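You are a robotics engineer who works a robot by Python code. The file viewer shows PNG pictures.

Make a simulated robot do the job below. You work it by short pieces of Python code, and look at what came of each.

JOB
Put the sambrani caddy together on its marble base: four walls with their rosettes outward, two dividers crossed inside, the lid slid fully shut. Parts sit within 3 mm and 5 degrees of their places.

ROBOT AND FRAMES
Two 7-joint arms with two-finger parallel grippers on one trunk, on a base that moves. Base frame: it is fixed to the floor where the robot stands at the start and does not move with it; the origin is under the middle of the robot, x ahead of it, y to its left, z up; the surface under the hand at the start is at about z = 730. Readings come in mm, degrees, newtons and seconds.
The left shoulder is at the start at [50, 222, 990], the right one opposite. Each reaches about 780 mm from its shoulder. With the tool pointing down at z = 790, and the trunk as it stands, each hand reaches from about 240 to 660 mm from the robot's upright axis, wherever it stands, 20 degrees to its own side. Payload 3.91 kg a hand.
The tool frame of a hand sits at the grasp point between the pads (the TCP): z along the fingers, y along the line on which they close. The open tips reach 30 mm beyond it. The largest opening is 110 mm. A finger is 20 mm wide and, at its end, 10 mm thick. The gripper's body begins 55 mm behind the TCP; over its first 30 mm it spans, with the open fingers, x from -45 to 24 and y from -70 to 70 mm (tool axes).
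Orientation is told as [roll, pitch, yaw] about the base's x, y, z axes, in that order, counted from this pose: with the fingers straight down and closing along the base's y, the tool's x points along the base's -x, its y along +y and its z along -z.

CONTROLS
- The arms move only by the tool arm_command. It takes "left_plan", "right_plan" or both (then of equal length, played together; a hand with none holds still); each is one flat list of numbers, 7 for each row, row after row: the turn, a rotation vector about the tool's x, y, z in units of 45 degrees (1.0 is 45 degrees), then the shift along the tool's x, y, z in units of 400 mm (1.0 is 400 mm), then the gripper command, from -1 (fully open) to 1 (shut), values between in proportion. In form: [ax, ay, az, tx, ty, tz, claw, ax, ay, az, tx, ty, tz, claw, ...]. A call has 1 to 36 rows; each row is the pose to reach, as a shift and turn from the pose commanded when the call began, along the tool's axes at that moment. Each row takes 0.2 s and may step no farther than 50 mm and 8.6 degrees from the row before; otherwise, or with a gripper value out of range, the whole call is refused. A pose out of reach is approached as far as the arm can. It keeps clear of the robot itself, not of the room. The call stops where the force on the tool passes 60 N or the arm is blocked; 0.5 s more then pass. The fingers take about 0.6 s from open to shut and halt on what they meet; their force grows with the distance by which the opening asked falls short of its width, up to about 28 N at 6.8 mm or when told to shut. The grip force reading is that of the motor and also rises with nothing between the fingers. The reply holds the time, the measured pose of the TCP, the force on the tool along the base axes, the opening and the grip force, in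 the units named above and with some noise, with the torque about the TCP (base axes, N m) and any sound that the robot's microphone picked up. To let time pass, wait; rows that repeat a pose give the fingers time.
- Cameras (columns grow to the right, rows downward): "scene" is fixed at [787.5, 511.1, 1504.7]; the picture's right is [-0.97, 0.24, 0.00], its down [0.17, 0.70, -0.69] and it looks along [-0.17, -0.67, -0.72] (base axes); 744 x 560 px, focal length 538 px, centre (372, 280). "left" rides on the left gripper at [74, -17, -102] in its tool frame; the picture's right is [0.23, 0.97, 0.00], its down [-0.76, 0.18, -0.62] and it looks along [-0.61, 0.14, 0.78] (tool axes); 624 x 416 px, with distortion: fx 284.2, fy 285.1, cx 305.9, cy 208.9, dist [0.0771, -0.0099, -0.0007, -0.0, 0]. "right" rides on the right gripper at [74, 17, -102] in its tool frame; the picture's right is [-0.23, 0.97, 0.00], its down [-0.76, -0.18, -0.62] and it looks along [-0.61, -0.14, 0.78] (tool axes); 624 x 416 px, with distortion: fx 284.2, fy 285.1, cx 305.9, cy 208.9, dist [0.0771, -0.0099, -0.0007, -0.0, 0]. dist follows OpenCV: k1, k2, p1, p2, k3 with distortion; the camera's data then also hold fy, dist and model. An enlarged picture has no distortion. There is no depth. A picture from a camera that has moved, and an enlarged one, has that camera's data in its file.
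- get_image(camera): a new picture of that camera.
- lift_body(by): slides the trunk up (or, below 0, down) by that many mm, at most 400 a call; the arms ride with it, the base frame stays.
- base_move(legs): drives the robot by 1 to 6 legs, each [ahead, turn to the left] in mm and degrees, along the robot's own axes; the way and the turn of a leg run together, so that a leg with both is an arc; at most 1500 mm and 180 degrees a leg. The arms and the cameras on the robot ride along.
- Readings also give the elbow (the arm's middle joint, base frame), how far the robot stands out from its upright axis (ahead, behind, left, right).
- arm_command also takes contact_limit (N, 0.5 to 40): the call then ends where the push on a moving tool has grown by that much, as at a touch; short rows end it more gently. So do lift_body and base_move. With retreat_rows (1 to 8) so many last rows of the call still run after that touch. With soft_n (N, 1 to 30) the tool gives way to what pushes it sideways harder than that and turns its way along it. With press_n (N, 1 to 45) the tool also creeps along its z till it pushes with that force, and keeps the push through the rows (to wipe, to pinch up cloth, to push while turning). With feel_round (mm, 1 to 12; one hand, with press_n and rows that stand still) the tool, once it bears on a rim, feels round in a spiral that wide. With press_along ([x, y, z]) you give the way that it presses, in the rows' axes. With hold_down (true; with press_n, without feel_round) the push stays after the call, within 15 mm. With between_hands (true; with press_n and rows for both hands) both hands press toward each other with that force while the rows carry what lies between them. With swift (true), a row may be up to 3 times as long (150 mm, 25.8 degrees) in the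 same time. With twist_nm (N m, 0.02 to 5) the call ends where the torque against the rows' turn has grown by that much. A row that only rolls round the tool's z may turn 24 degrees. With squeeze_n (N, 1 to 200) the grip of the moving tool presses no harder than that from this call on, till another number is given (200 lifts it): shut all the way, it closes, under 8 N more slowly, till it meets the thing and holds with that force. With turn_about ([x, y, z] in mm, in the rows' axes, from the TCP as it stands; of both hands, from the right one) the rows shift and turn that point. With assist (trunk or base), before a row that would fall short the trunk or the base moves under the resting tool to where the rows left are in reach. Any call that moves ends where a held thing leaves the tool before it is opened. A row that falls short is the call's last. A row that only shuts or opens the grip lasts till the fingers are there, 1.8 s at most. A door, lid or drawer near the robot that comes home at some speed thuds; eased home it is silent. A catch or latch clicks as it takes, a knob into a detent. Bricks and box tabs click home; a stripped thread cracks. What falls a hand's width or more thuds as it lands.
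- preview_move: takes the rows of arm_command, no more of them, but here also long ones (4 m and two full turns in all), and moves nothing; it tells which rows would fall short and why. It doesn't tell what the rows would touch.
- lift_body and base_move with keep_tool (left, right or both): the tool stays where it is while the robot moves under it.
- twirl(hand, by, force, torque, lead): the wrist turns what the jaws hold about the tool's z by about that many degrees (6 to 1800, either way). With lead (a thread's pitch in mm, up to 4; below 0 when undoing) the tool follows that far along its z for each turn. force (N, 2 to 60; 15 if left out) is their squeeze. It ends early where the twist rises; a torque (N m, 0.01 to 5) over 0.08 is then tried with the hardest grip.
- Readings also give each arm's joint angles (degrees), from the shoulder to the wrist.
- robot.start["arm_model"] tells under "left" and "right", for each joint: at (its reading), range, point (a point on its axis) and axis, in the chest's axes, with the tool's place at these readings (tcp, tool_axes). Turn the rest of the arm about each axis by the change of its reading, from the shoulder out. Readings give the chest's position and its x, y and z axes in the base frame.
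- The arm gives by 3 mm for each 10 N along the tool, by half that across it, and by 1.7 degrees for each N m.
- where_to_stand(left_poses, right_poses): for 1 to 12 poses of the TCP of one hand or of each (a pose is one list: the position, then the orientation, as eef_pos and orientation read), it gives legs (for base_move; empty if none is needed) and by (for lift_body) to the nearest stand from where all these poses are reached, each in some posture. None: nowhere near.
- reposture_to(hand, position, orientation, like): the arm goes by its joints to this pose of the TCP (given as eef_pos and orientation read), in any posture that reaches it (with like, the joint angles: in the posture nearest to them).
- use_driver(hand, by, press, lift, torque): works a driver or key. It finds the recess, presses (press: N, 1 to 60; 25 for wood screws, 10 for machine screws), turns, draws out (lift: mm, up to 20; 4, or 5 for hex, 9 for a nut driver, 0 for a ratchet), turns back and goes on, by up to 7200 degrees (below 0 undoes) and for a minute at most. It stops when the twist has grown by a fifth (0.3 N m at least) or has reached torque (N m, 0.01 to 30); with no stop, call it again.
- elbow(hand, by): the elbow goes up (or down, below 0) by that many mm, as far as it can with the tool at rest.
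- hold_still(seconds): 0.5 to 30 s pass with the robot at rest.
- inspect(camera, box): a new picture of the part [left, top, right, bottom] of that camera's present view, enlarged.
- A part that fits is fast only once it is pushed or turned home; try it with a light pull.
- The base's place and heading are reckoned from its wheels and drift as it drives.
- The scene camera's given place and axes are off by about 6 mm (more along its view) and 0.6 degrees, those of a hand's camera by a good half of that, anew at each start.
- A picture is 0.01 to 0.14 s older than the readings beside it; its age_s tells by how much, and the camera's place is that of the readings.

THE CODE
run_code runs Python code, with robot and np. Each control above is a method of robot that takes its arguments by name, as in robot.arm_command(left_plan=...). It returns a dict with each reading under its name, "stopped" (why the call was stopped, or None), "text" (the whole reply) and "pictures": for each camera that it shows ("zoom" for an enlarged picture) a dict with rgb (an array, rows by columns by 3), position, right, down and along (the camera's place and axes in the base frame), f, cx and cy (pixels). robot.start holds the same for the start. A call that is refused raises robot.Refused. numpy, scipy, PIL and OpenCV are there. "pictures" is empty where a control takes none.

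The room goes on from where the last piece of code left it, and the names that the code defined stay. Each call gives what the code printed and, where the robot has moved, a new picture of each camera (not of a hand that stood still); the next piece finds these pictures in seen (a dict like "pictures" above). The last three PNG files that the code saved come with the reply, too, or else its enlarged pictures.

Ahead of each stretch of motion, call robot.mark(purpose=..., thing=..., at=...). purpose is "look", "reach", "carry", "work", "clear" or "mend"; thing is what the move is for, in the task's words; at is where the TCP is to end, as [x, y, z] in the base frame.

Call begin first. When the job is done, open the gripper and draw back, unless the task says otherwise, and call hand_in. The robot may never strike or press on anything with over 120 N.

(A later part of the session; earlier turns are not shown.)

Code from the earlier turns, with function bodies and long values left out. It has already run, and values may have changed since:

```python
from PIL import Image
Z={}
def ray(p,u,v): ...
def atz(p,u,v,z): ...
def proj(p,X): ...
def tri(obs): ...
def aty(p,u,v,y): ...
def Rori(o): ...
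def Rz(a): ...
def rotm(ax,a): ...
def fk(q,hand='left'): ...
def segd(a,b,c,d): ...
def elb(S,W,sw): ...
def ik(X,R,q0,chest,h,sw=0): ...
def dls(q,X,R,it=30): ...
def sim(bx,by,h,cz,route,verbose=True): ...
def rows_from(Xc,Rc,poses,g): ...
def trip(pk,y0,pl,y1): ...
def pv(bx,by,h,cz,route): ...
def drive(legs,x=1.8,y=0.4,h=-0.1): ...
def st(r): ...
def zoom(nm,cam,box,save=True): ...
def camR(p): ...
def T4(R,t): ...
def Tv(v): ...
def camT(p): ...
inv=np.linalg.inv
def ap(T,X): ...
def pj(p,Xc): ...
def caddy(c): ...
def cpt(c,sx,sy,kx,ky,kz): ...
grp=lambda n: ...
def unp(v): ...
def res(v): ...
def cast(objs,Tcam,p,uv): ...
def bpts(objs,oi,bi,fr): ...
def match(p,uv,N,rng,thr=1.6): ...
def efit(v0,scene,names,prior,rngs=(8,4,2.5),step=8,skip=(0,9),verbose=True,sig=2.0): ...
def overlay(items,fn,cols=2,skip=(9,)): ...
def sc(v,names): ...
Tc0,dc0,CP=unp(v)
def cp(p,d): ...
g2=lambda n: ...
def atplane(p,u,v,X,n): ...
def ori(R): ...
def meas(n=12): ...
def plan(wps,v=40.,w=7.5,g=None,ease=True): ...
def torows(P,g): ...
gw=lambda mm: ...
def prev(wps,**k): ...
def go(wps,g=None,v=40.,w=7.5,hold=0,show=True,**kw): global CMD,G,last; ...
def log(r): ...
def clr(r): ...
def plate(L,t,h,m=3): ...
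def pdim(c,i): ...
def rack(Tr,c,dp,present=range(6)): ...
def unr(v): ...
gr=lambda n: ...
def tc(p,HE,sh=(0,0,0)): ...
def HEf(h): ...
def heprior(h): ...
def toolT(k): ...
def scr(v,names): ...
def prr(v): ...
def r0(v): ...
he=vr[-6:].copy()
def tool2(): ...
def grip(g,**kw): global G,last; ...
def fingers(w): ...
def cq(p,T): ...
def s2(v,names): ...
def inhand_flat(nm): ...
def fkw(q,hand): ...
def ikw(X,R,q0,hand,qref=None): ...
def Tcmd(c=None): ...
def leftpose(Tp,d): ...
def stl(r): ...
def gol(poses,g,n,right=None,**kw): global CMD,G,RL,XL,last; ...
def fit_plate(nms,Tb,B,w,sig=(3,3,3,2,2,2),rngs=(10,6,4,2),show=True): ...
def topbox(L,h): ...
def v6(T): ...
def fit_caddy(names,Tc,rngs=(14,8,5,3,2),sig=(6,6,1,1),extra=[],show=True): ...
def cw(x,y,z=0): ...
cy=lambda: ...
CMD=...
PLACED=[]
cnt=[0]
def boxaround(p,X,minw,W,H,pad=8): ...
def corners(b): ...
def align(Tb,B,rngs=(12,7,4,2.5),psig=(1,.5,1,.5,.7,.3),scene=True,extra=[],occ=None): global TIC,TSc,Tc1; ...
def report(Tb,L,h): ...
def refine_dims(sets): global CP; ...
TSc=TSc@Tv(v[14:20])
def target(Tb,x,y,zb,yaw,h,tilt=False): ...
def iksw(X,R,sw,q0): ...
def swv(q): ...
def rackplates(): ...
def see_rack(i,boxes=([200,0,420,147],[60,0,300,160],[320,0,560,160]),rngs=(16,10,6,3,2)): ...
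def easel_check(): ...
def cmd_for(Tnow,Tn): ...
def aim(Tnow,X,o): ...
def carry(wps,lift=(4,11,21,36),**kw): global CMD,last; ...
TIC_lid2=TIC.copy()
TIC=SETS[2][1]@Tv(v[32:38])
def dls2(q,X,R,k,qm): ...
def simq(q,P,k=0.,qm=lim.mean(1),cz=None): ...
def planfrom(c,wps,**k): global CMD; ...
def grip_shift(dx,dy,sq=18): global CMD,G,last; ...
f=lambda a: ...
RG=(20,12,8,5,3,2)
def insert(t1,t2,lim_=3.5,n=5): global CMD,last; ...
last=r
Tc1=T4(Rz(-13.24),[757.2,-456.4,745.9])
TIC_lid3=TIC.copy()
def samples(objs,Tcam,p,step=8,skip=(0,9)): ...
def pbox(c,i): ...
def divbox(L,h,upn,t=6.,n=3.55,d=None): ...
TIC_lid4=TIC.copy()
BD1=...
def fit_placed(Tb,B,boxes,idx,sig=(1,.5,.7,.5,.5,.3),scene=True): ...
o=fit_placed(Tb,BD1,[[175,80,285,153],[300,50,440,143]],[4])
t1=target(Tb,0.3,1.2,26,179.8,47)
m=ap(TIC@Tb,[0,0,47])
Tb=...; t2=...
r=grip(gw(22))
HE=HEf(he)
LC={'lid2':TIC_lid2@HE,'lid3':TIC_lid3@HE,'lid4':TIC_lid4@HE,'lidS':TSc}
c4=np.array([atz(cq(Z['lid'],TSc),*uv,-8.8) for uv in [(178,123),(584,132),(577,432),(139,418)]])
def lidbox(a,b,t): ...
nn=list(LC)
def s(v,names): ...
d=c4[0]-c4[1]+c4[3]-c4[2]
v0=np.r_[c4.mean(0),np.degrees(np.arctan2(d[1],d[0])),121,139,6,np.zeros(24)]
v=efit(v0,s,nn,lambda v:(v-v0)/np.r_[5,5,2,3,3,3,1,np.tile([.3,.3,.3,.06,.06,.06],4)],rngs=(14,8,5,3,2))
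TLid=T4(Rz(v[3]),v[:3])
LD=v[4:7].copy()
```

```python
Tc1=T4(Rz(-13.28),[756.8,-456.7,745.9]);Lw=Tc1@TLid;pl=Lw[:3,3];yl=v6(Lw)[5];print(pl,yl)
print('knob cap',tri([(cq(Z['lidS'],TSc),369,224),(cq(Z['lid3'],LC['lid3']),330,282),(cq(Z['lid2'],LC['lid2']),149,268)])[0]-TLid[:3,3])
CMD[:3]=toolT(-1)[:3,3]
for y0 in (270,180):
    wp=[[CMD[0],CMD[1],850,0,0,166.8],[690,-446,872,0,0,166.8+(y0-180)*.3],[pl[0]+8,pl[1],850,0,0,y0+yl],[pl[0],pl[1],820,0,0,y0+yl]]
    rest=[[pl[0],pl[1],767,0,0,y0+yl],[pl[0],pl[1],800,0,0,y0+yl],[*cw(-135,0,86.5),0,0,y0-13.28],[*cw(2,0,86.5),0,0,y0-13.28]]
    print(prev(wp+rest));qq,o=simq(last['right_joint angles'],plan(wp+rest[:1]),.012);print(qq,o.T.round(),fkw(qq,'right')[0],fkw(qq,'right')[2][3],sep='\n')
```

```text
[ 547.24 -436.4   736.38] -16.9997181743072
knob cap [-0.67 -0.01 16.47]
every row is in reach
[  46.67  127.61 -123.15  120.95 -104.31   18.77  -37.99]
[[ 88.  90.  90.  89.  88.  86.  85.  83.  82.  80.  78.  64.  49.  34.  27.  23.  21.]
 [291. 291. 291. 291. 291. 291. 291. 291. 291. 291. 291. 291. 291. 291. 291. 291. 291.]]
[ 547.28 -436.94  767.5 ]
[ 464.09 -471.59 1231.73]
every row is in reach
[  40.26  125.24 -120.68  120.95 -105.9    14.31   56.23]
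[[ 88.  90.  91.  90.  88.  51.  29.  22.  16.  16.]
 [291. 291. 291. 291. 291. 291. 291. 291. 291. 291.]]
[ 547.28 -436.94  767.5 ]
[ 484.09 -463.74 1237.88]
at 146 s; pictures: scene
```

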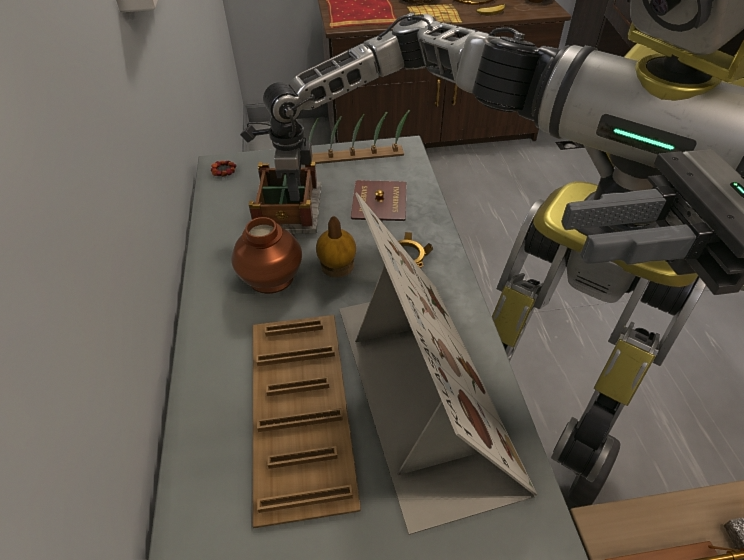

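```python
y0=270
wp=[[CMD[0],CMD[1],848,0,0,166.8],[690,-446,872,0,0,190],[pl[0]+12,pl[1],850,0,0,y0+yl-4],[pl[0],pl[1],815,0,0,y0+yl]]
P=plan(wp);rows=torows(P,[gw(22) if p[2]<845 and p[0]>700 else gw(44) for p in P]);print(robot.preview_move(right_plan=rows)['text'])
robot.mark(purpose='reach',thing='lid',at=[pl[0],pl[1],767])
r=robot.arm_command(right_plan=rows);last=r;CMD=P[-1].copy();G=gw(44);st(r);log(r)
BLid=lidbox(*LD)
def see_lid(boxes):
    cnt[0]+=1;names=[]
    for k,b in enumerate(boxes): n='l%d_%d'%(cnt[0],k);zoom(n,'right',b,False);names.append(n)
    Tt=toolT(-1);F=fingers(last['right_gripper_width'])
    def s(v,nn):
        T=Tt@Tv(v[:6]);o=[(Lw@Tv([v[6],v[7],v[8],0,0,v[9]]),BLid),(T,F),(Tc1,caddy(CP))]+[(Tc1@a,b) for a,b in PLACED];return [(o,T@HE) for n in nn]
    v=efit(np.zeros(10),s,names,lambda v:v/[3,3,3,.2,.2,.4,.5,.5,.5,.1],rngs=RG,skip=(0,5,9));overlay(list(zip(names,s(v,names))),'ovl.png')
    T=Tt@Tv(v[:6]);L=s(v,names)[0][0][0][0];print('dv',v,'\nlid in tool',v6(inv(T)@L@T4(Rori([0,0,-90]),[0,0,0])));return T,L
Tt,Lm=see_lid([[60,0,330,220],[300,0,624,216],[130,100,430,290]])
zoom('chk3','scene',[238,155,338,235])
```

```text
every row is in reach
stop: None
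   t 149.6
   right_eef_pos [544.7, -434.3, 815.0]
   right_orientation [0.2, -0.1, -107.0]
   right_ft_force [0.0, 0.0, 0.6]
   right_moment [-0.02, 0.04, -0.02]
   right_gripper_width 44.0
   right_grip_force 0.1
   right_joint angles [47.6, 139.4, -116.6, 126.8, -93.5, 27.6, -51.3]
   right_elbow [413.1, -462.6, 1261.9]
   chest position [221.0, -64.1, 1121.3]
   robot x, y, heading [226.2, -61.7, 40.7]
cam in tcp [  73.48   18.61 -100.86] [-27.45 -34.36  98.71] in cmd [  74.92   15.22 -100.8 ] [-27.68 -34.26  98.77]
{'l47_0': (97, 97, 0.21), 'l47_1': (105, 107, 0.14), 'l47_2': (76, 76, 0.17)}
dv [ 0.04  0.2   0.35  0.   -0.15  0.03 -0.41  0.07 -0.28 -0.  ] 
lid in tool [-0.83  1.12 77.89  0.26  0.19  0.  ]
at 150 s; pictures: scene, right, ovl.png, chk3.png
```

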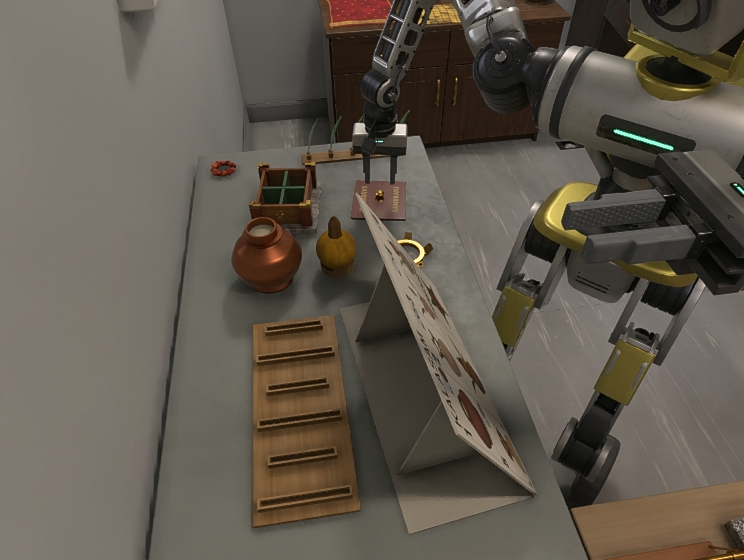

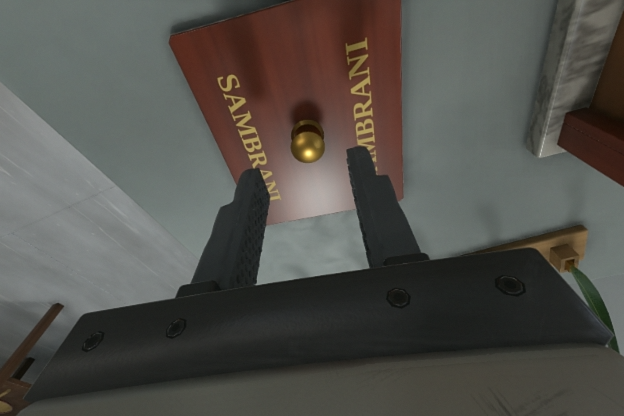

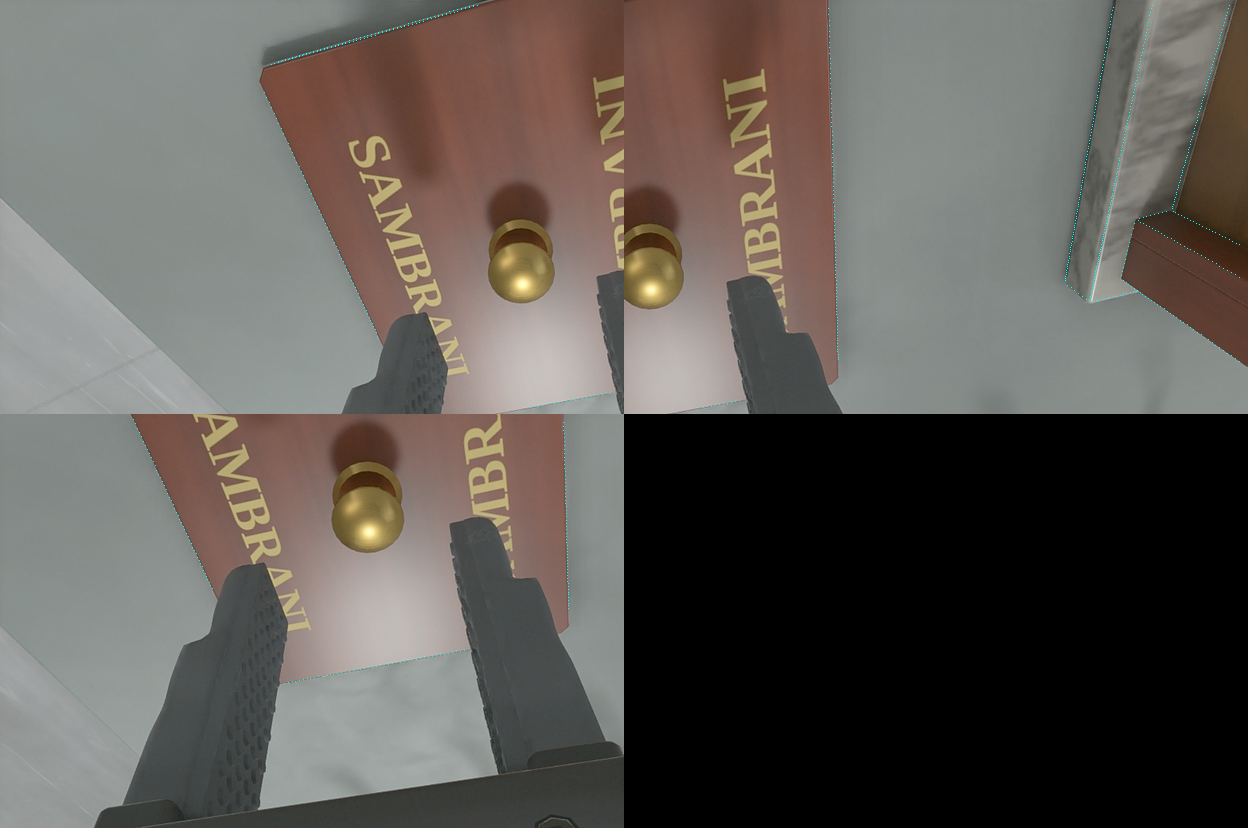

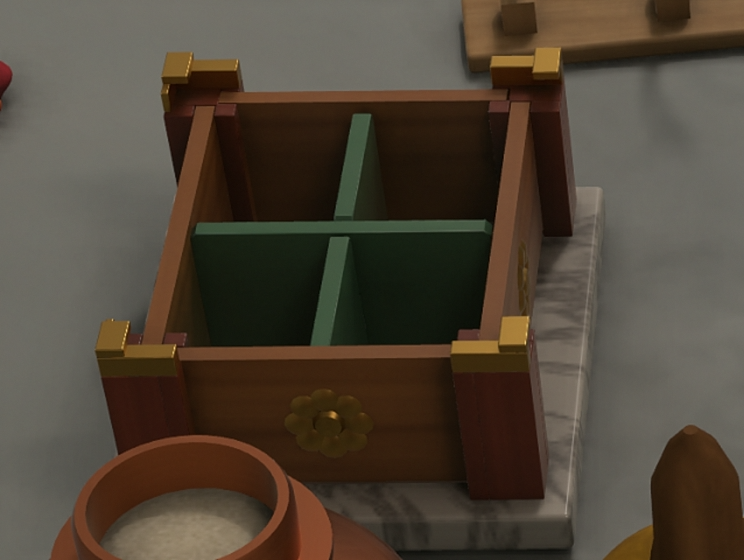

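```python
tg=aim(Tt,Lm[:3,3]+[0,0,31.8],[-0.1,0.05,253]);print(tg-CMD)
r=go([tg],g=gw(32),v=16,hold=1);log(r)
Tt,Lm=see_lid([[40,0,330,220],[300,0,624,216],[100,100,480,300]])
```

```text
[  1.09  -1.46 -46.08  -0.1    0.05  -0.  ]
stop: None
   t 150.9
   right_eef_pos [547.5, -436.9, 768.3]
   right_orientation [0.3, -0.1, -107.0]
   right_ft_force [0.1, -0.3, 0.4]
   right_moment [0.02, -0.03, -0.03]
   right_gripper_width 32.2
   right_grip_force 0.0
   right_joint angles [49.0, 129.0, -123.9, 121.3, -104.8, 20.6, -38.7]
   right_elbow [452.7, -474.1, 1227.6]
   chest position [221.5, -63.1, 1122.1]
   robot x, y, heading [226.1, -61.7, 40.7]
   cmd [ 548.34 -437.86  768.92   -0.1     0.05  253.  ] 6
cam in tcp [  73.63   17.91 -100.64] [-27.38 -34.51  98.79] in cmd [ 74.57  16.12 -99.95] [-27.79 -34.28  98.91]
{'l48_0': (121, 121, 0.42), 'l48_1': (60, 60, 0.17), 'l48_2': (69, 69, 0.06)}
dv [ 0.47  0.13 -0.35  0.1  -0.01  0.01 -0.33 -0.07 -0.3  -0.01] 
lid in tool [-0.01 -1.41 31.82  0.22  0.06 -0.03]
at 151 s; pictures: scene, right, left, ovl.png
```

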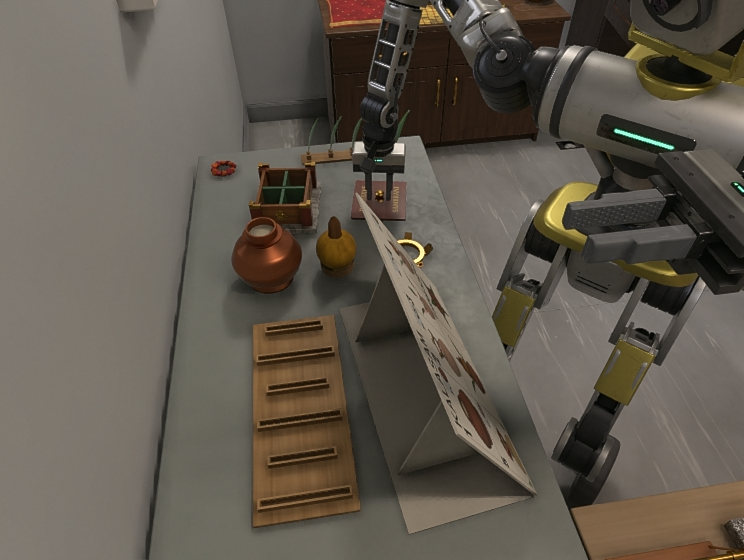

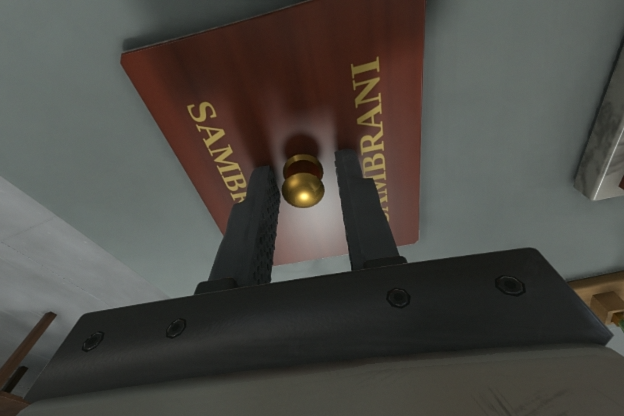

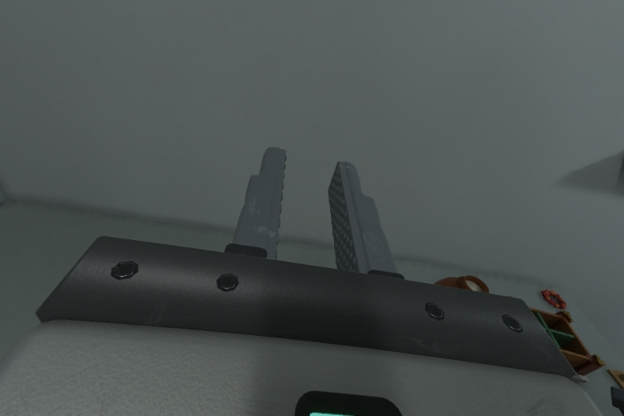

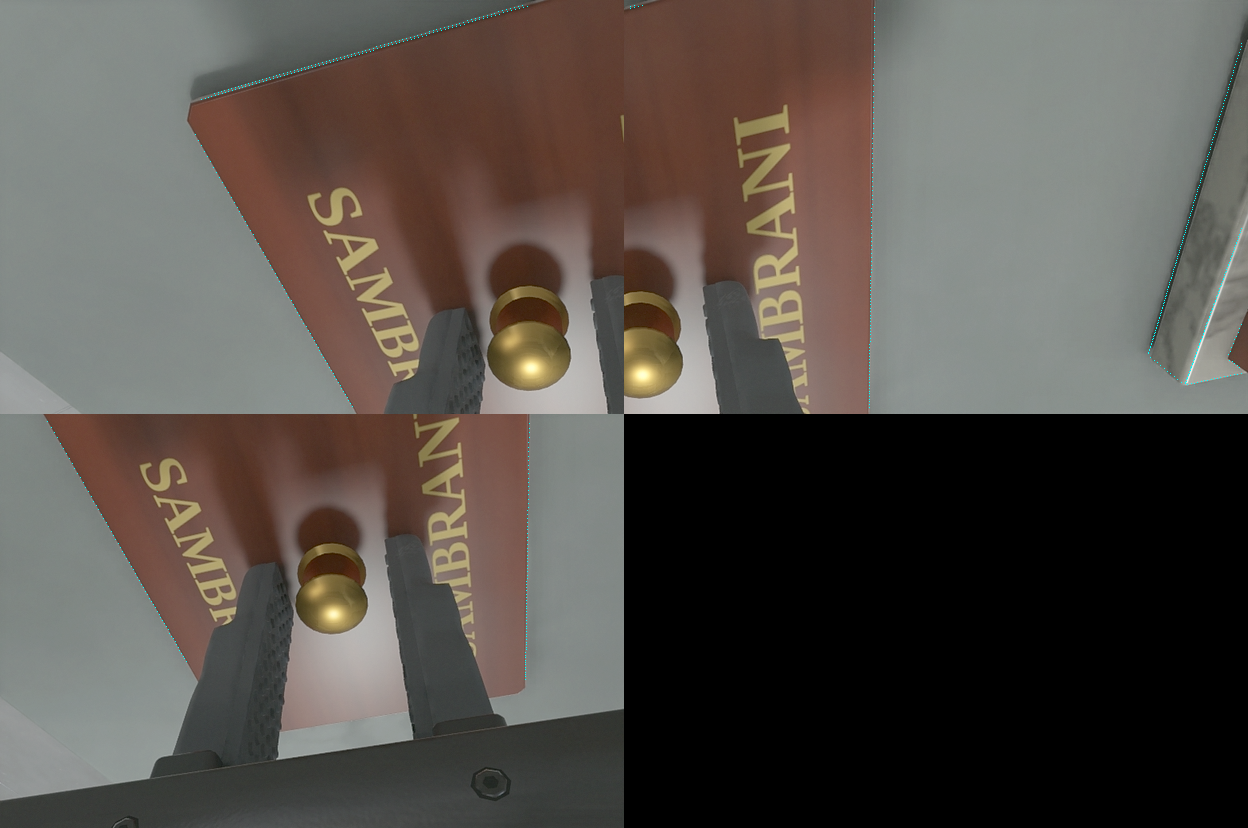

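```python
grip_shift(0,-1.2,sq=22)
BT=np.array([[-69.25,69.25,-60.35,60.35,0,5.8,7]],float)
def repl(Tb):
    T=TIC@Tb;print('lid underside: front L',ap(T,[69.25,60.35,5.8]),'front R',ap(T,[-69.25,60.35,5.8]),'back L',ap(T,[69.25,-60.35,5.8]),'back R',ap(T,[-69.25,-60.35,5.8]),'\n centre',ap(T,[0,0,5.8]),'ori',ori(T[:3,:3]))
EL=[[90,20,300,240],[360,0,570,140],[350,130,560,270]]
if 14<last['right_gripper_width']<23 and last['right_grip_force']>15:
    p=cw(-134,0,87.9);robot.mark(purpose='carry',thing='lid',at=[float(x) for x in p])
    r=carry([[*cw(-185,-18,70),-0.1,0.05,254.2],[*p,-0.1,0.05,256.75]],lift=(4,12),v=25)
    if not r['stopped']:
        Tb=align(Tv([0,0.1,31.8,0.2,0,0]),BT,rngs=RG,extra=EL,psig=(1,1,1,1,1.5,2));repl(Tb)
        Image.open('ov.png').resize((1800,1355)).save('ovs.png')
```

```text
grip 19.6 21.8 [1.3, 0.2, -0.3]
stop: None
   t 154.0
   right_eef_pos [625.1, -424.0, 835.2]
   right_orientation [0.0, 0.0, -103.5]
   right_ft_force [0.5, -0.9, -1.2]
   right_moment [-0.01, 0.02, 0.0]
   right_gripper_width 19.6
   right_grip_force 21.7
   right_joint angles [43.5, 132.3, -100.5, 119.2, -79.3, 36.0, -57.7]
   right_elbow [456.8, -463.9, 1254.4]
   chest position [221.5, -63.2, 1122.1]
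   robot x, y, heading [226.1, -61.7, 40.7]
cam in tcp [ 73.91  19.59 -99.9 ] [-27.4  -34.54  98.9 ] in cmd [  75.49   18.04 -101.27] [-27.45 -34.57  99.16]
easel clearance (axis): upper 290 fore 285
swivel 37.31870968226961
{'a49_p-1-1': (150, 171, 0.38), 'a49_p1-1': (115, 126, 0.74), 'a49_w0': (104, 104, 0.28), 'a49_w1': (110, 110, 0.26), 'a49_w2': (59, 59, 0.19), 'a49_w3': (133, 134, 0.37), 'a49_s': (542, 558, 0.32)}
dv [-0.26 -0.15  0.25 -0.11  0.18  0.    0.01  0.27  0.07 -0.37  0.13 -0.19  0.11  0.16  0.21  0.   -0.01 -0.01]
tool in caddy [-134.6     1.35   87.95] [  0.14   0.21 -90.31] 
part in tool [ 0.01  0.37 31.87 -0.17  0.13 -0.19] 
caddy in world [ 756.78 -456.7   745.9    -0.16    0.13  -13.28]
lid underside: front L [-73.63  70.63  51.01] front R [-73.91 -67.87  50.19] back L [-194.33   70.88   50.37] back R [-194.61  -67.62   49.55] 
 centre [-134.12    1.5    50.28] ori [  0.31   0.34 -90.12]
at 154 s; pictures: scene, right, left, ovs.png
```

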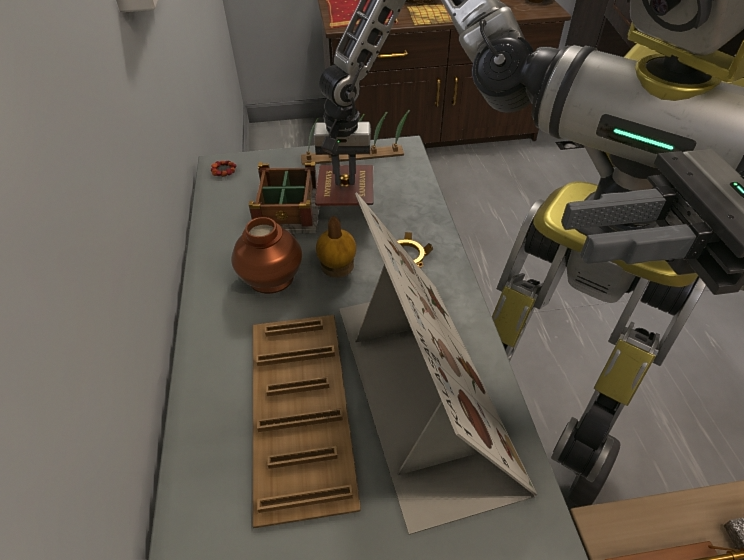

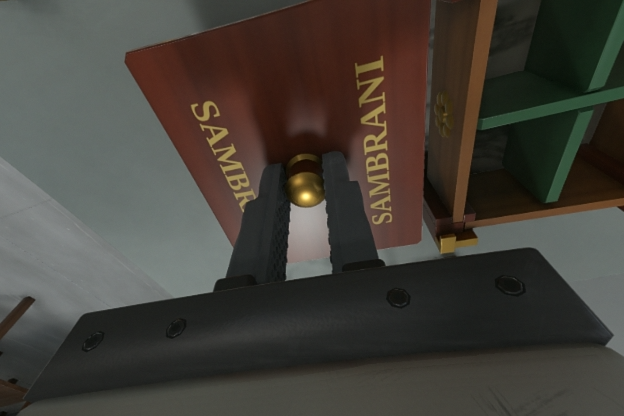

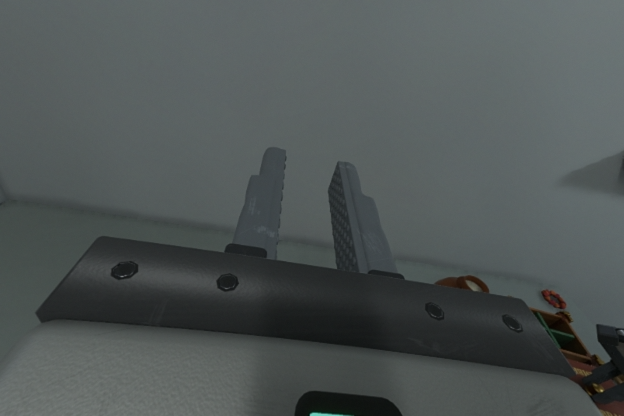

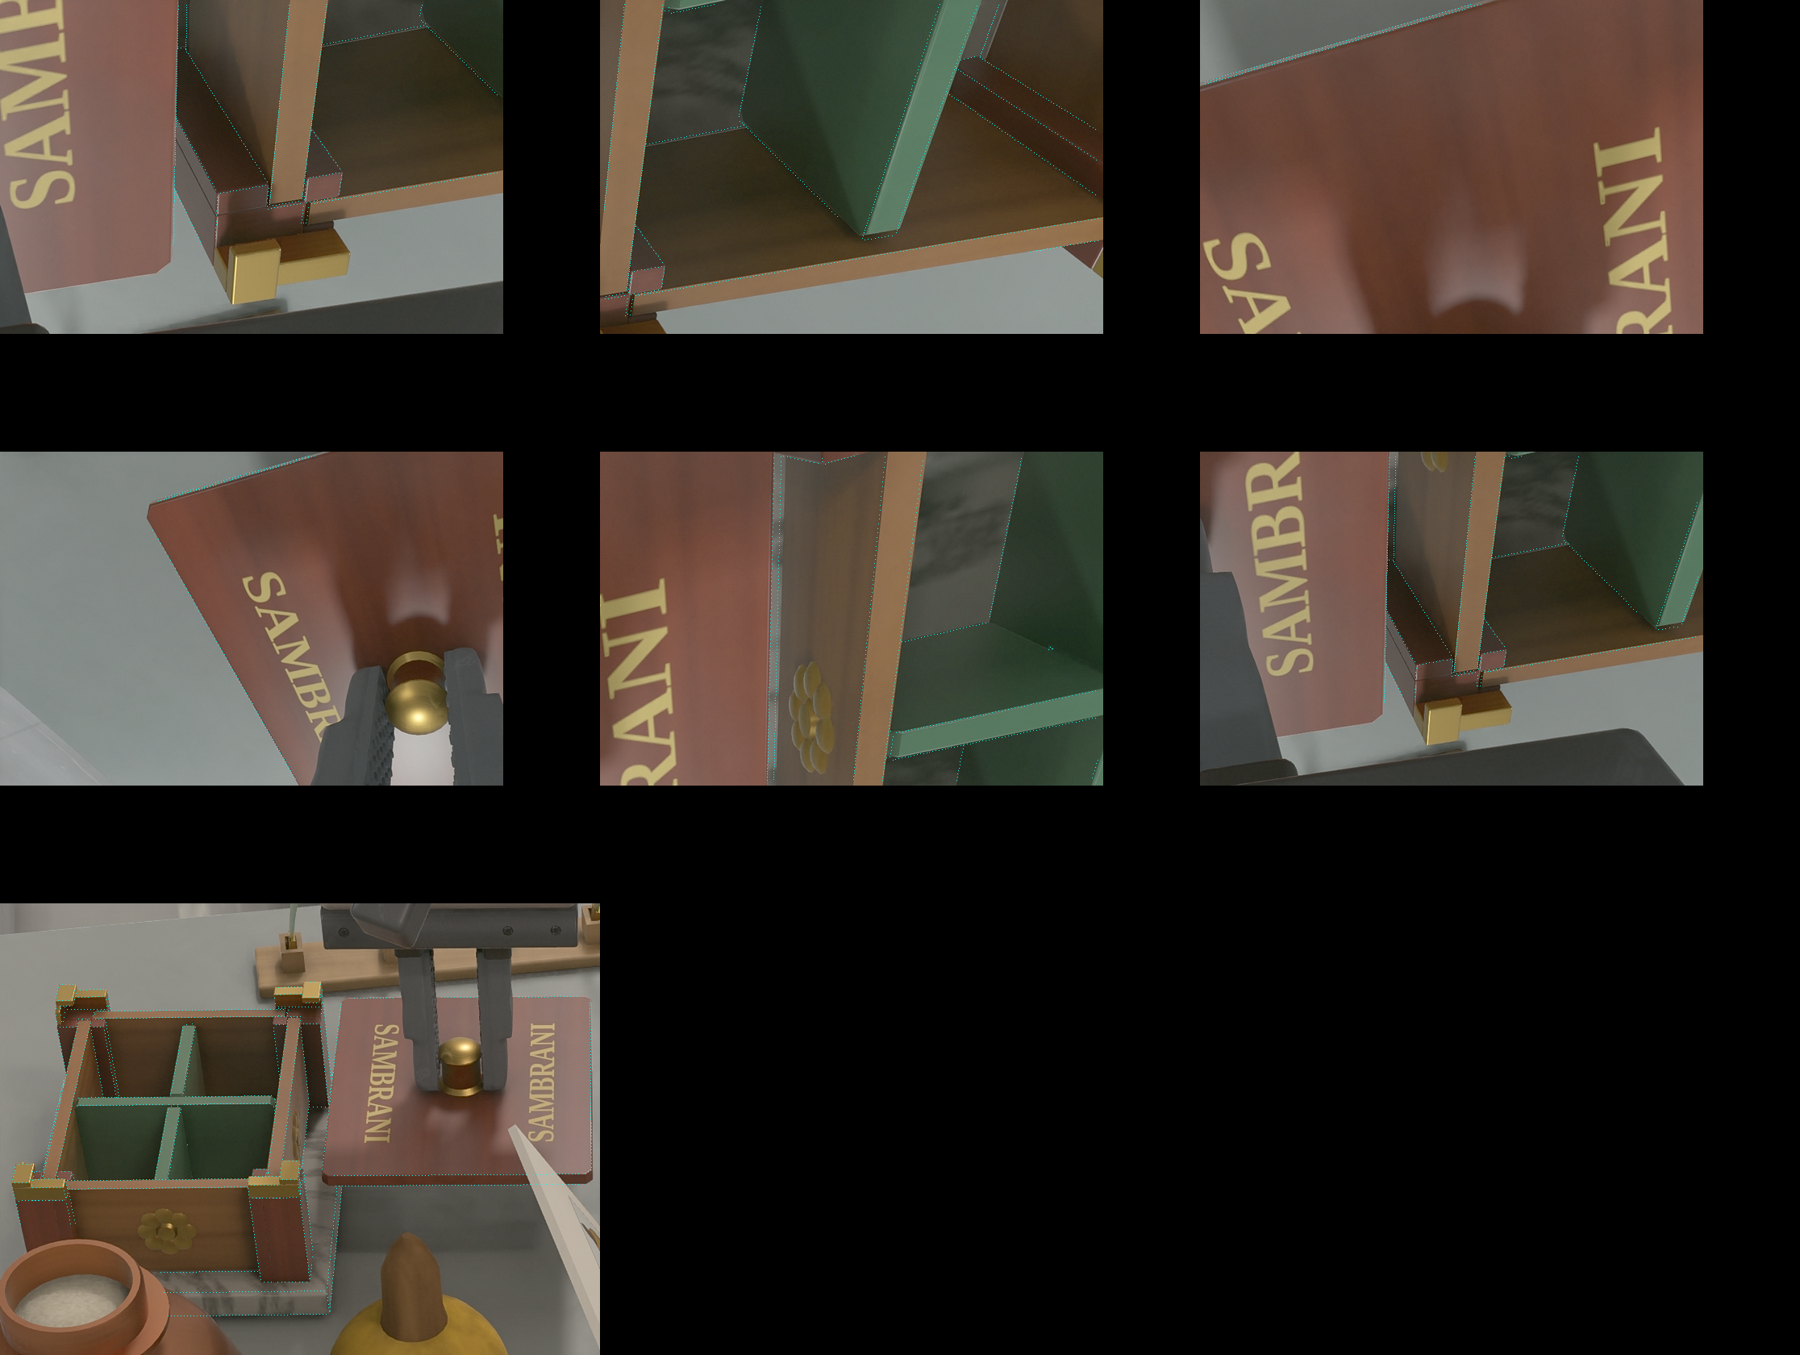

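```python
def fingers(w):
    B=[]
    for s in(-1,1):
        B+=[(-11,11,*sorted((s*(w/2-0.3),s*(w/2+11))),-2,31,9),(-12,12,*sorted((s*(w/2-0.3),s*(w/2+18))),-56,1,9)]
    return np.array(B+[(-45,20.5,-62,62,-90,-54,9)],float)
Tb=align(Tb,BT,rngs=RG,extra=EL,psig=(1,1,1,1,1.5,2));repl(Tb)
ta=target(Tb,-126,0,50.3,-90,5.8,tilt=True);tb=target(Tb,-126,0,50.3,-90,5.8)
r=go([0.7*ta+0.3*tb],v=6,hold=1,show=False);log(r)
Tb=align(Tb,BT,rngs=RG,extra=EL,psig=(1,1,1,1,1.5,2));repl(Tb)
Image.open('ov.png').crop((0,0,744,420)).save('ovs.png');zoom('en','scene',[285,155,345,215])
```

```text
{'a50_p-1-1': (293, 317, 0.44), 'a50_p1-1': (147, 157, 0.75), 'a50_w0': (104, 104, 0.32), 'a50_w1': (101, 108, 0.23), 'a50_w2': (60, 60, 0.17), 'a50_w3': (236, 237, 0.39), 'a50_s': (543, 558, 0.31)}
dv [-0.25 -0.19  0.12 -0.11  0.17  0.   -0.   -0.03 -0.01 -0.07 -0.05  0.01  0.12  0.14  0.13  0.   -0.01 -0.01]
tool in caddy [-134.64    1.37   88.07] [  0.14   0.21 -90.31] 
part in tool [ 0.    0.34 31.86 -0.24  0.09 -0.18] 
caddy in world [ 756.82 -456.72  745.78   -0.16    0.13  -13.28]
lid underside: front L [-73.68  70.62  51.17] front R [-73.99 -67.88  50.46] back L [-194.38   70.9    50.37] back R [-194.69  -67.6    49.67] 
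 centre [-134.19    1.51   50.42] ori [  0.38   0.29 -90.13]
step [ 7.92 -3.18 -0.15 -0.38 -0.29  0.13]
step [ 7.64 -3.31 -0.15 -0.    0.    0.13]
cam in tcp [  73.73   16.77 -102.02] [-27.23 -34.51  98.66] in cmd [  75.5    15.05 -101.65] [-27.71 -34.38  98.75]
{'a51_p-1-1': (264, 272, 0.45), 'a51_p-11': (61, 61, 0.08), 'a51_p1-1': (190, 195, 0.66), 'a51_w0': (104, 104, 0.23), 'a51_w1': (95, 109, 0.34), 'a51_w2': (59, 59, 0.17), 'a51_w3': (212, 213, 0.38), 'a51_s': (541, 559, 0.28)}
dv [ 0.37  0.05  0.2  -0.05 -0.02  0.15  0.01 -0.06 -0.08 -0.25  0.21  0.01 -0.08  0.13  0.41  0.01  0.   -0.01]
tool in caddy [-126.82    0.39   87.3 ] [  0.01  -0.33 -89.95] 
part in tool [ 0.02  0.28 31.78 -0.49  0.3  -0.17] 
caddy in world [ 756.67 -456.68  745.98    0.02    0.05  -13.13]
lid underside: front L [-66.4   69.7   50.22] front R [-65.87 -68.8   50.28] back L [-187.09   69.24   49.17] back R [-186.57  -69.26   49.23] 
 centre [-126.48    0.22   49.73] ori [  0.5   -0.03 -89.78]
at 155 s; pictures: scene, right, left, ovs.png, en.png
```

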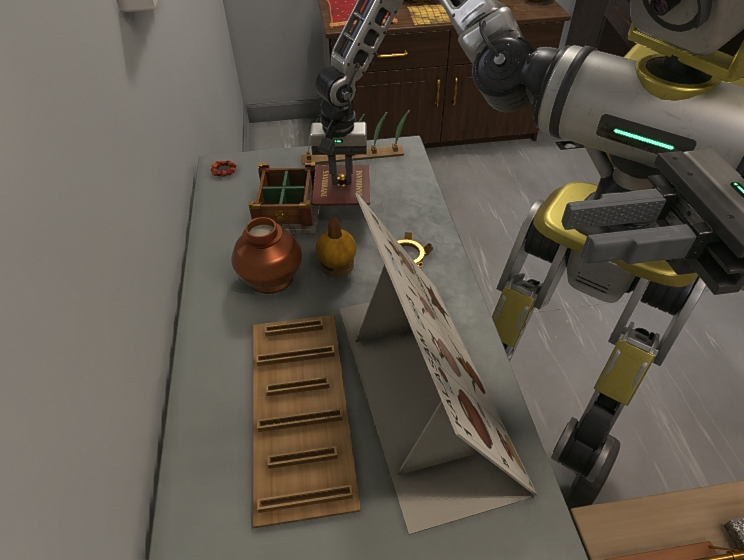

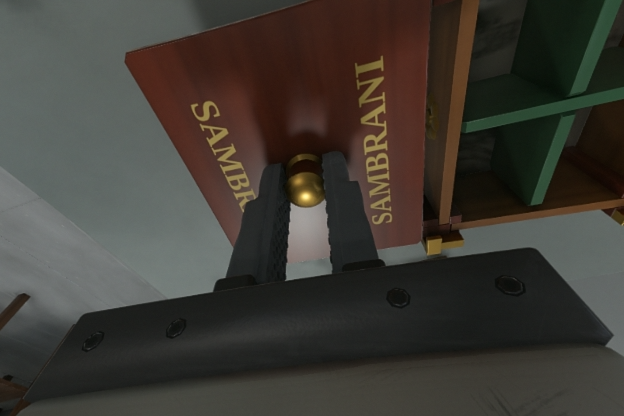

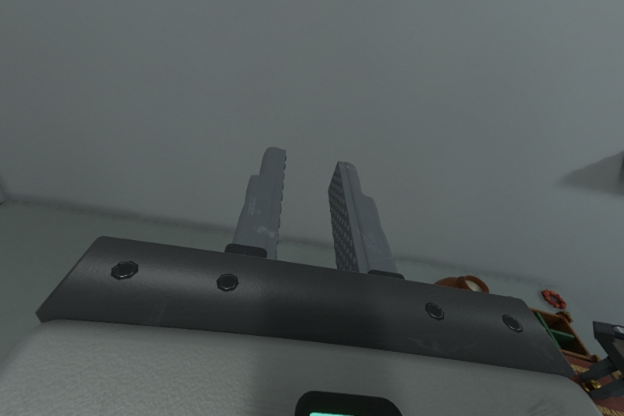

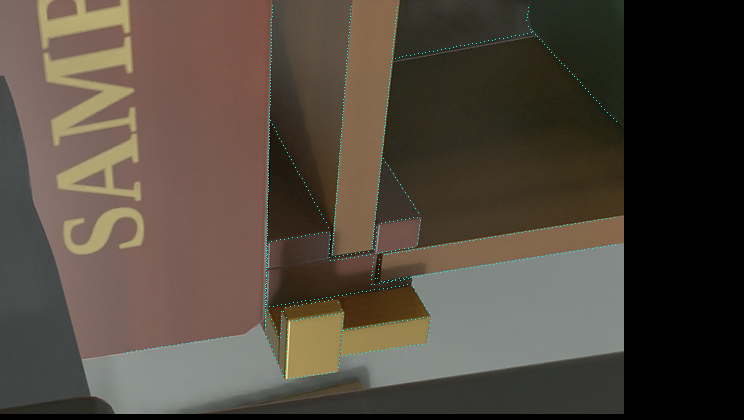

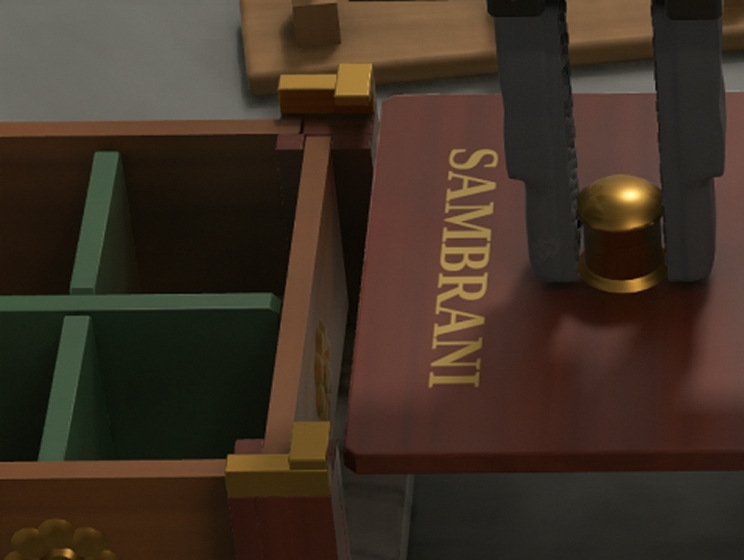

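```python
robot.mark(purpose='work',thing='lid',at=[float(x) for x in cw(1,0,87.5)])
t1=target(Tb,-124.3,0.0,49.75,-89.85,5.8);t2=target(Tb,-103,0,49.85,-89.95,5.8)
r=insert(t1,t2,lim_=3,n=7)
Tb=align(Tb,BT,rngs=RG,extra=EL,psig=(1,1,1,1,1.5,2));repl(Tb);zoom('en','scene',[285,155,345,215])
```

```text
step [ 2.08 -0.71  0.01 -0.   -0.   -0.07]
step [22.82 -5.57 -0.03 -0.   -0.   -0.17]
stop: stopped in row 4 (right hand): the force on the tool changed by as much as was asked; the commanded pose now lies on the row's line, as far along as the tool got
   t 156.1
   right_eef_pos [635.1, -429.2, 832.7]
   right_orientation [-0.3, -0.3, -103.0]
   right_ft_force [-0.2, -0.4, -0.5]
   right_moment [-0.02, -0.04, 0.0]
   right_gripper_width 19.6
   right_grip_force 21.2
   right_joint angles [43.4, 130.6, -99.5, 116.8, -78.2, 37.4, -58.9]
   right_elbow [463.3, -462.4, 1247.5]
   chest position [221.5, -63.2, 1122.1]
   robot x, y, heading [226.2, -61.7, 40.7]
cam in tcp [  74.65   19.27 -100.59] [-27.57 -34.57  98.75] in cmd [  74.65   19.27 -100.59] [-27.57 -34.57  98.75]
{'a52_p-1-1': (228, 237, 0.28), 'a52_p-11': (66, 66, 0.08), 'a52_p1-1': (204, 206, 0.6), 'a52_w0': (102, 102, 0.7), 'a52_w1': (112, 112, 0.14), 'a52_w2': (63, 63, 0.18), 'a52_w3': (199, 200, 0.3), 'a52_s': (533, 546, 0.35)}
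dv [ 1.01  0.05 -0.65  0.01 -0.08  0.06 -0.44  0.06  0.07  0.68 -1.42 -2.31 -0.    0.1   0.25  0.    0.   -0.01]
tool in caddy [-123.53    0.1    86.77] [ -0.27  -0.41 -89.8 ] 
part in tool [-0.42  0.34 31.85  0.18 -1.13 -2.47] 
caddy in world [ 756.59 -457.43  745.27    0.08   -0.02  -13.22]
lid underside: front L [-66.33  71.25  46.75] front R [-59.85 -67.05  50.45] back L [-186.9    65.63   47.78] back R [-180.42  -72.67   51.48] 
 centre [-123.37   -0.71   49.12] ori [ -0.49  -1.53 -87.32]
at 156 s; pictures: scene, right, left, en.png
```

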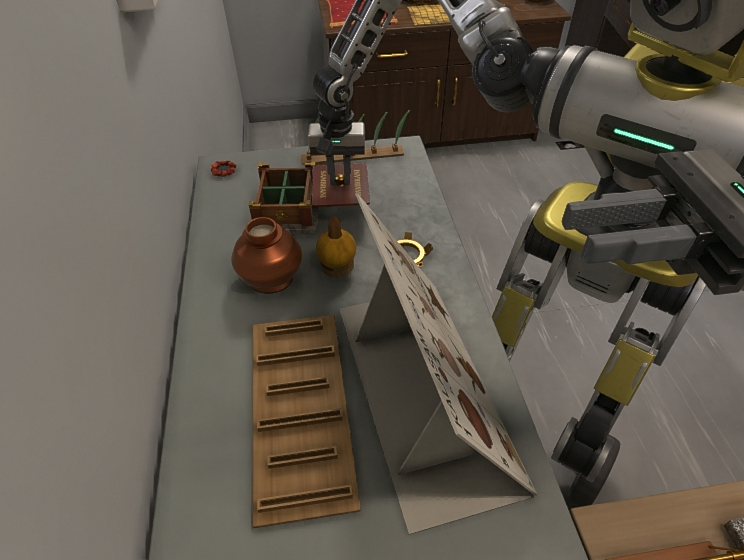

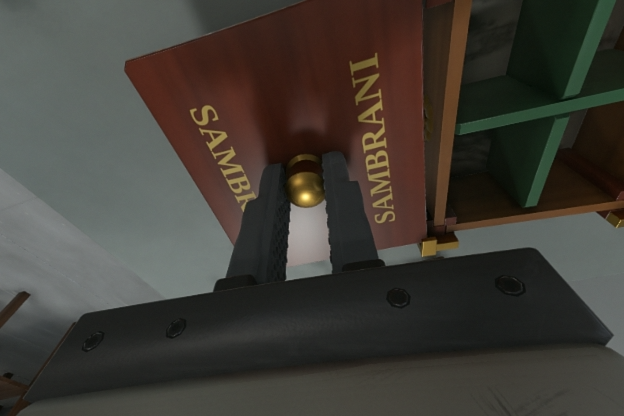

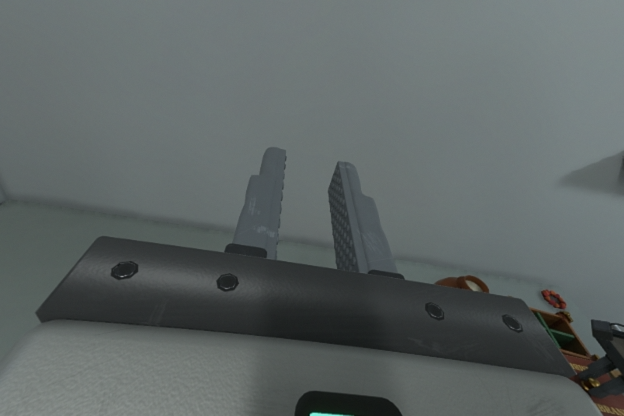

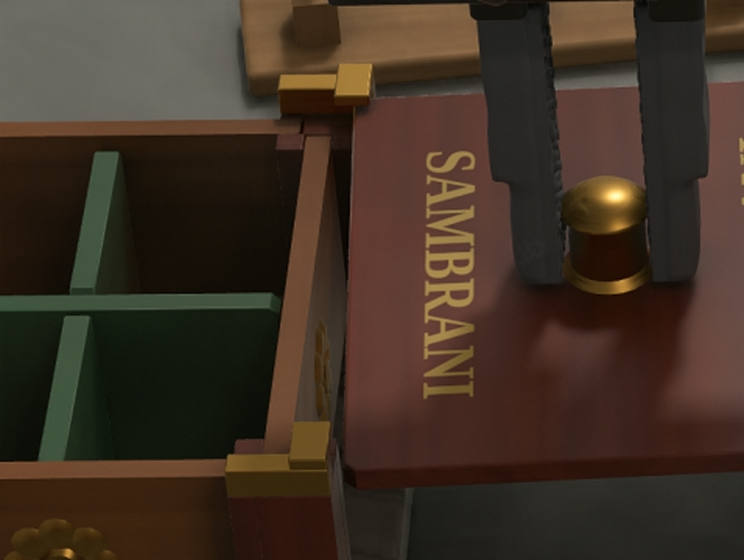

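```python
def lid_cmd(pt,X,o):
    Rn=Rori(o);Tn=T4(Rn,np.array(X)-Rn@np.array(pt))@inv(Tb);c=cmd_for(TIC,Tn);print('step',c-CMD);return c
FR=[-69.25,60.35,5.8];FM=[0,60.35,5.8];PS=(1,1,1,1.5,2,3);RG2=(30,20,12,8,5,3,2)
Tb=align(Tb,BT,rngs=RG2,extra=EL,psig=PS);repl(Tb)
robot.mark(purpose='mend',thing='lid',at=[float(x) for x in cw(-123,0,87.8)])
tg=lid_cmd(FR,[-59.8,-68.9,50.3],[0,0,-87.5])
r=go([tg],v=1,w=0.8,hold=1);log(r)
Tb=align(Tb,BT,rngs=RG2,extra=EL,psig=PS);repl(Tb)
```

```text
{'a53_p-1-1': (228, 237, 0.28), 'a53_p-11': (66, 66, 0.09), 'a53_p1-1': (204, 206, 0.68), 'a53_w0': (102, 102, 0.76), 'a53_w1': (112, 112, 0.16), 'a53_w2': (63, 63, 0.19), 'a53_w3': (199, 199, 0.31), 'a53_s': (526, 547, 0.33)}
dv [ 1.01  0.05 -0.68  0.01 -0.07  0.07 -0.01  0.01  0.    0.04 -0.02  0.01 -0.02  0.15  0.16  0.    0.   -0.01]
tool in caddy [-123.53    0.1    86.79] [ -0.26  -0.4  -89.81] 
part in tool [-0.43  0.36 31.86  0.22 -1.16 -2.47] 
caddy in world [ 756.58 -457.43  745.24    0.07   -0.01  -13.21]
lid underside: front L [-66.3   71.24  46.72] front R [-59.86 -67.06  50.44] back L [-186.86   65.65   47.83] back R [-180.42  -72.65   51.56] 
 centre [-123.36   -0.71   49.14] ori [ -0.53  -1.54 -87.33]
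step [-0.66 -2.59  1.16  0.46  1.56 -0.16]
stop: None
   t 157.4
   right_eef_pos [635.8, -432.0, 833.6]
   right_orientation [0.1, 1.3, -103.5]
   right_ft_force [-0.7, 0.2, -0.9]
   right_moment [0.05, 0.01, 0.0]
   right_gripper_width 19.6
   right_grip_force 21.1
   right_joint angles [45.3, 131.5, -101.0, 116.0, -75.6, 37.2, -62.2]
   right_elbow [456.9, -464.3, 1249.7]
   chest position [221.5, -63.1, 1122.1]
   robot x, y, heading [226.1, -61.7, 40.7]
   cmd [ 634.44 -431.79  833.86    0.16    1.26  256.84] 6
cam in tcp [  74.73   17.35 -101.2 ] [-27.34 -34.66  98.65] in cmd [  74.65   19.26 -100.97] [-27.19 -34.79  98.96]
{'a54_p-1-1': (236, 242, 0.28), 'a54_p1-1': (189, 191, 0.55), 'a54_w0': (102, 102, 0.86), 'a54_w1': (96, 96, 0.12), 'a54_w2': (51, 51, 0.12), 'a54_w3': (200, 201, 0.28), 'a54_s': (528, 545, 0.35)}
dv [ 1.04 -0.33 -0.24  0.03 -0.09  0.06 -0.15 -0.01 -0.03 -0.1  -0.4  -0.03  0.04  0.19  0.12  0.   -0.   -0.01]
tool in caddy [-123.7    -2.32   87.57] [  0.01   1.23 -90.28] 
part in tool [-0.57  0.35 31.83  0.12 -1.55 -2.49] 
caddy in world [ 756.98 -457.52  745.7     0.09   -0.04  -13.22]
lid underside: front L [-65.72  69.28  49.46] front R [-60.36 -69.11  50.24] back L [-186.33   64.62   49.65] back R [-180.97  -73.78   50.43] 
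 centre [-123.35   -2.25   49.94] ori [ -0.09  -0.32 -87.78]
at 157 s; pictures: scene
```

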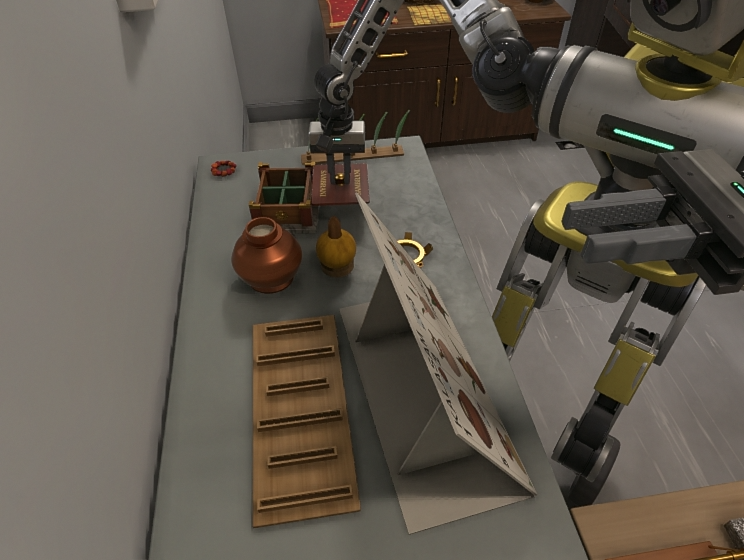

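```python
zoom('en_s','scene',[292,192,332,222],False);zoom('en_r','right',[375,0,479,69],False);zoom('en_r2','right',[375,195,479,264],False);zoom('en2_s','scene',[296,155,336,185],False)
nn=['en_s','en_r','en2_s','en_r2'];overlay(list(zip(nn,align.s(align.v,nn))),'ovl.png')
```

```text
at 157 s; pictures: ovl.png
```

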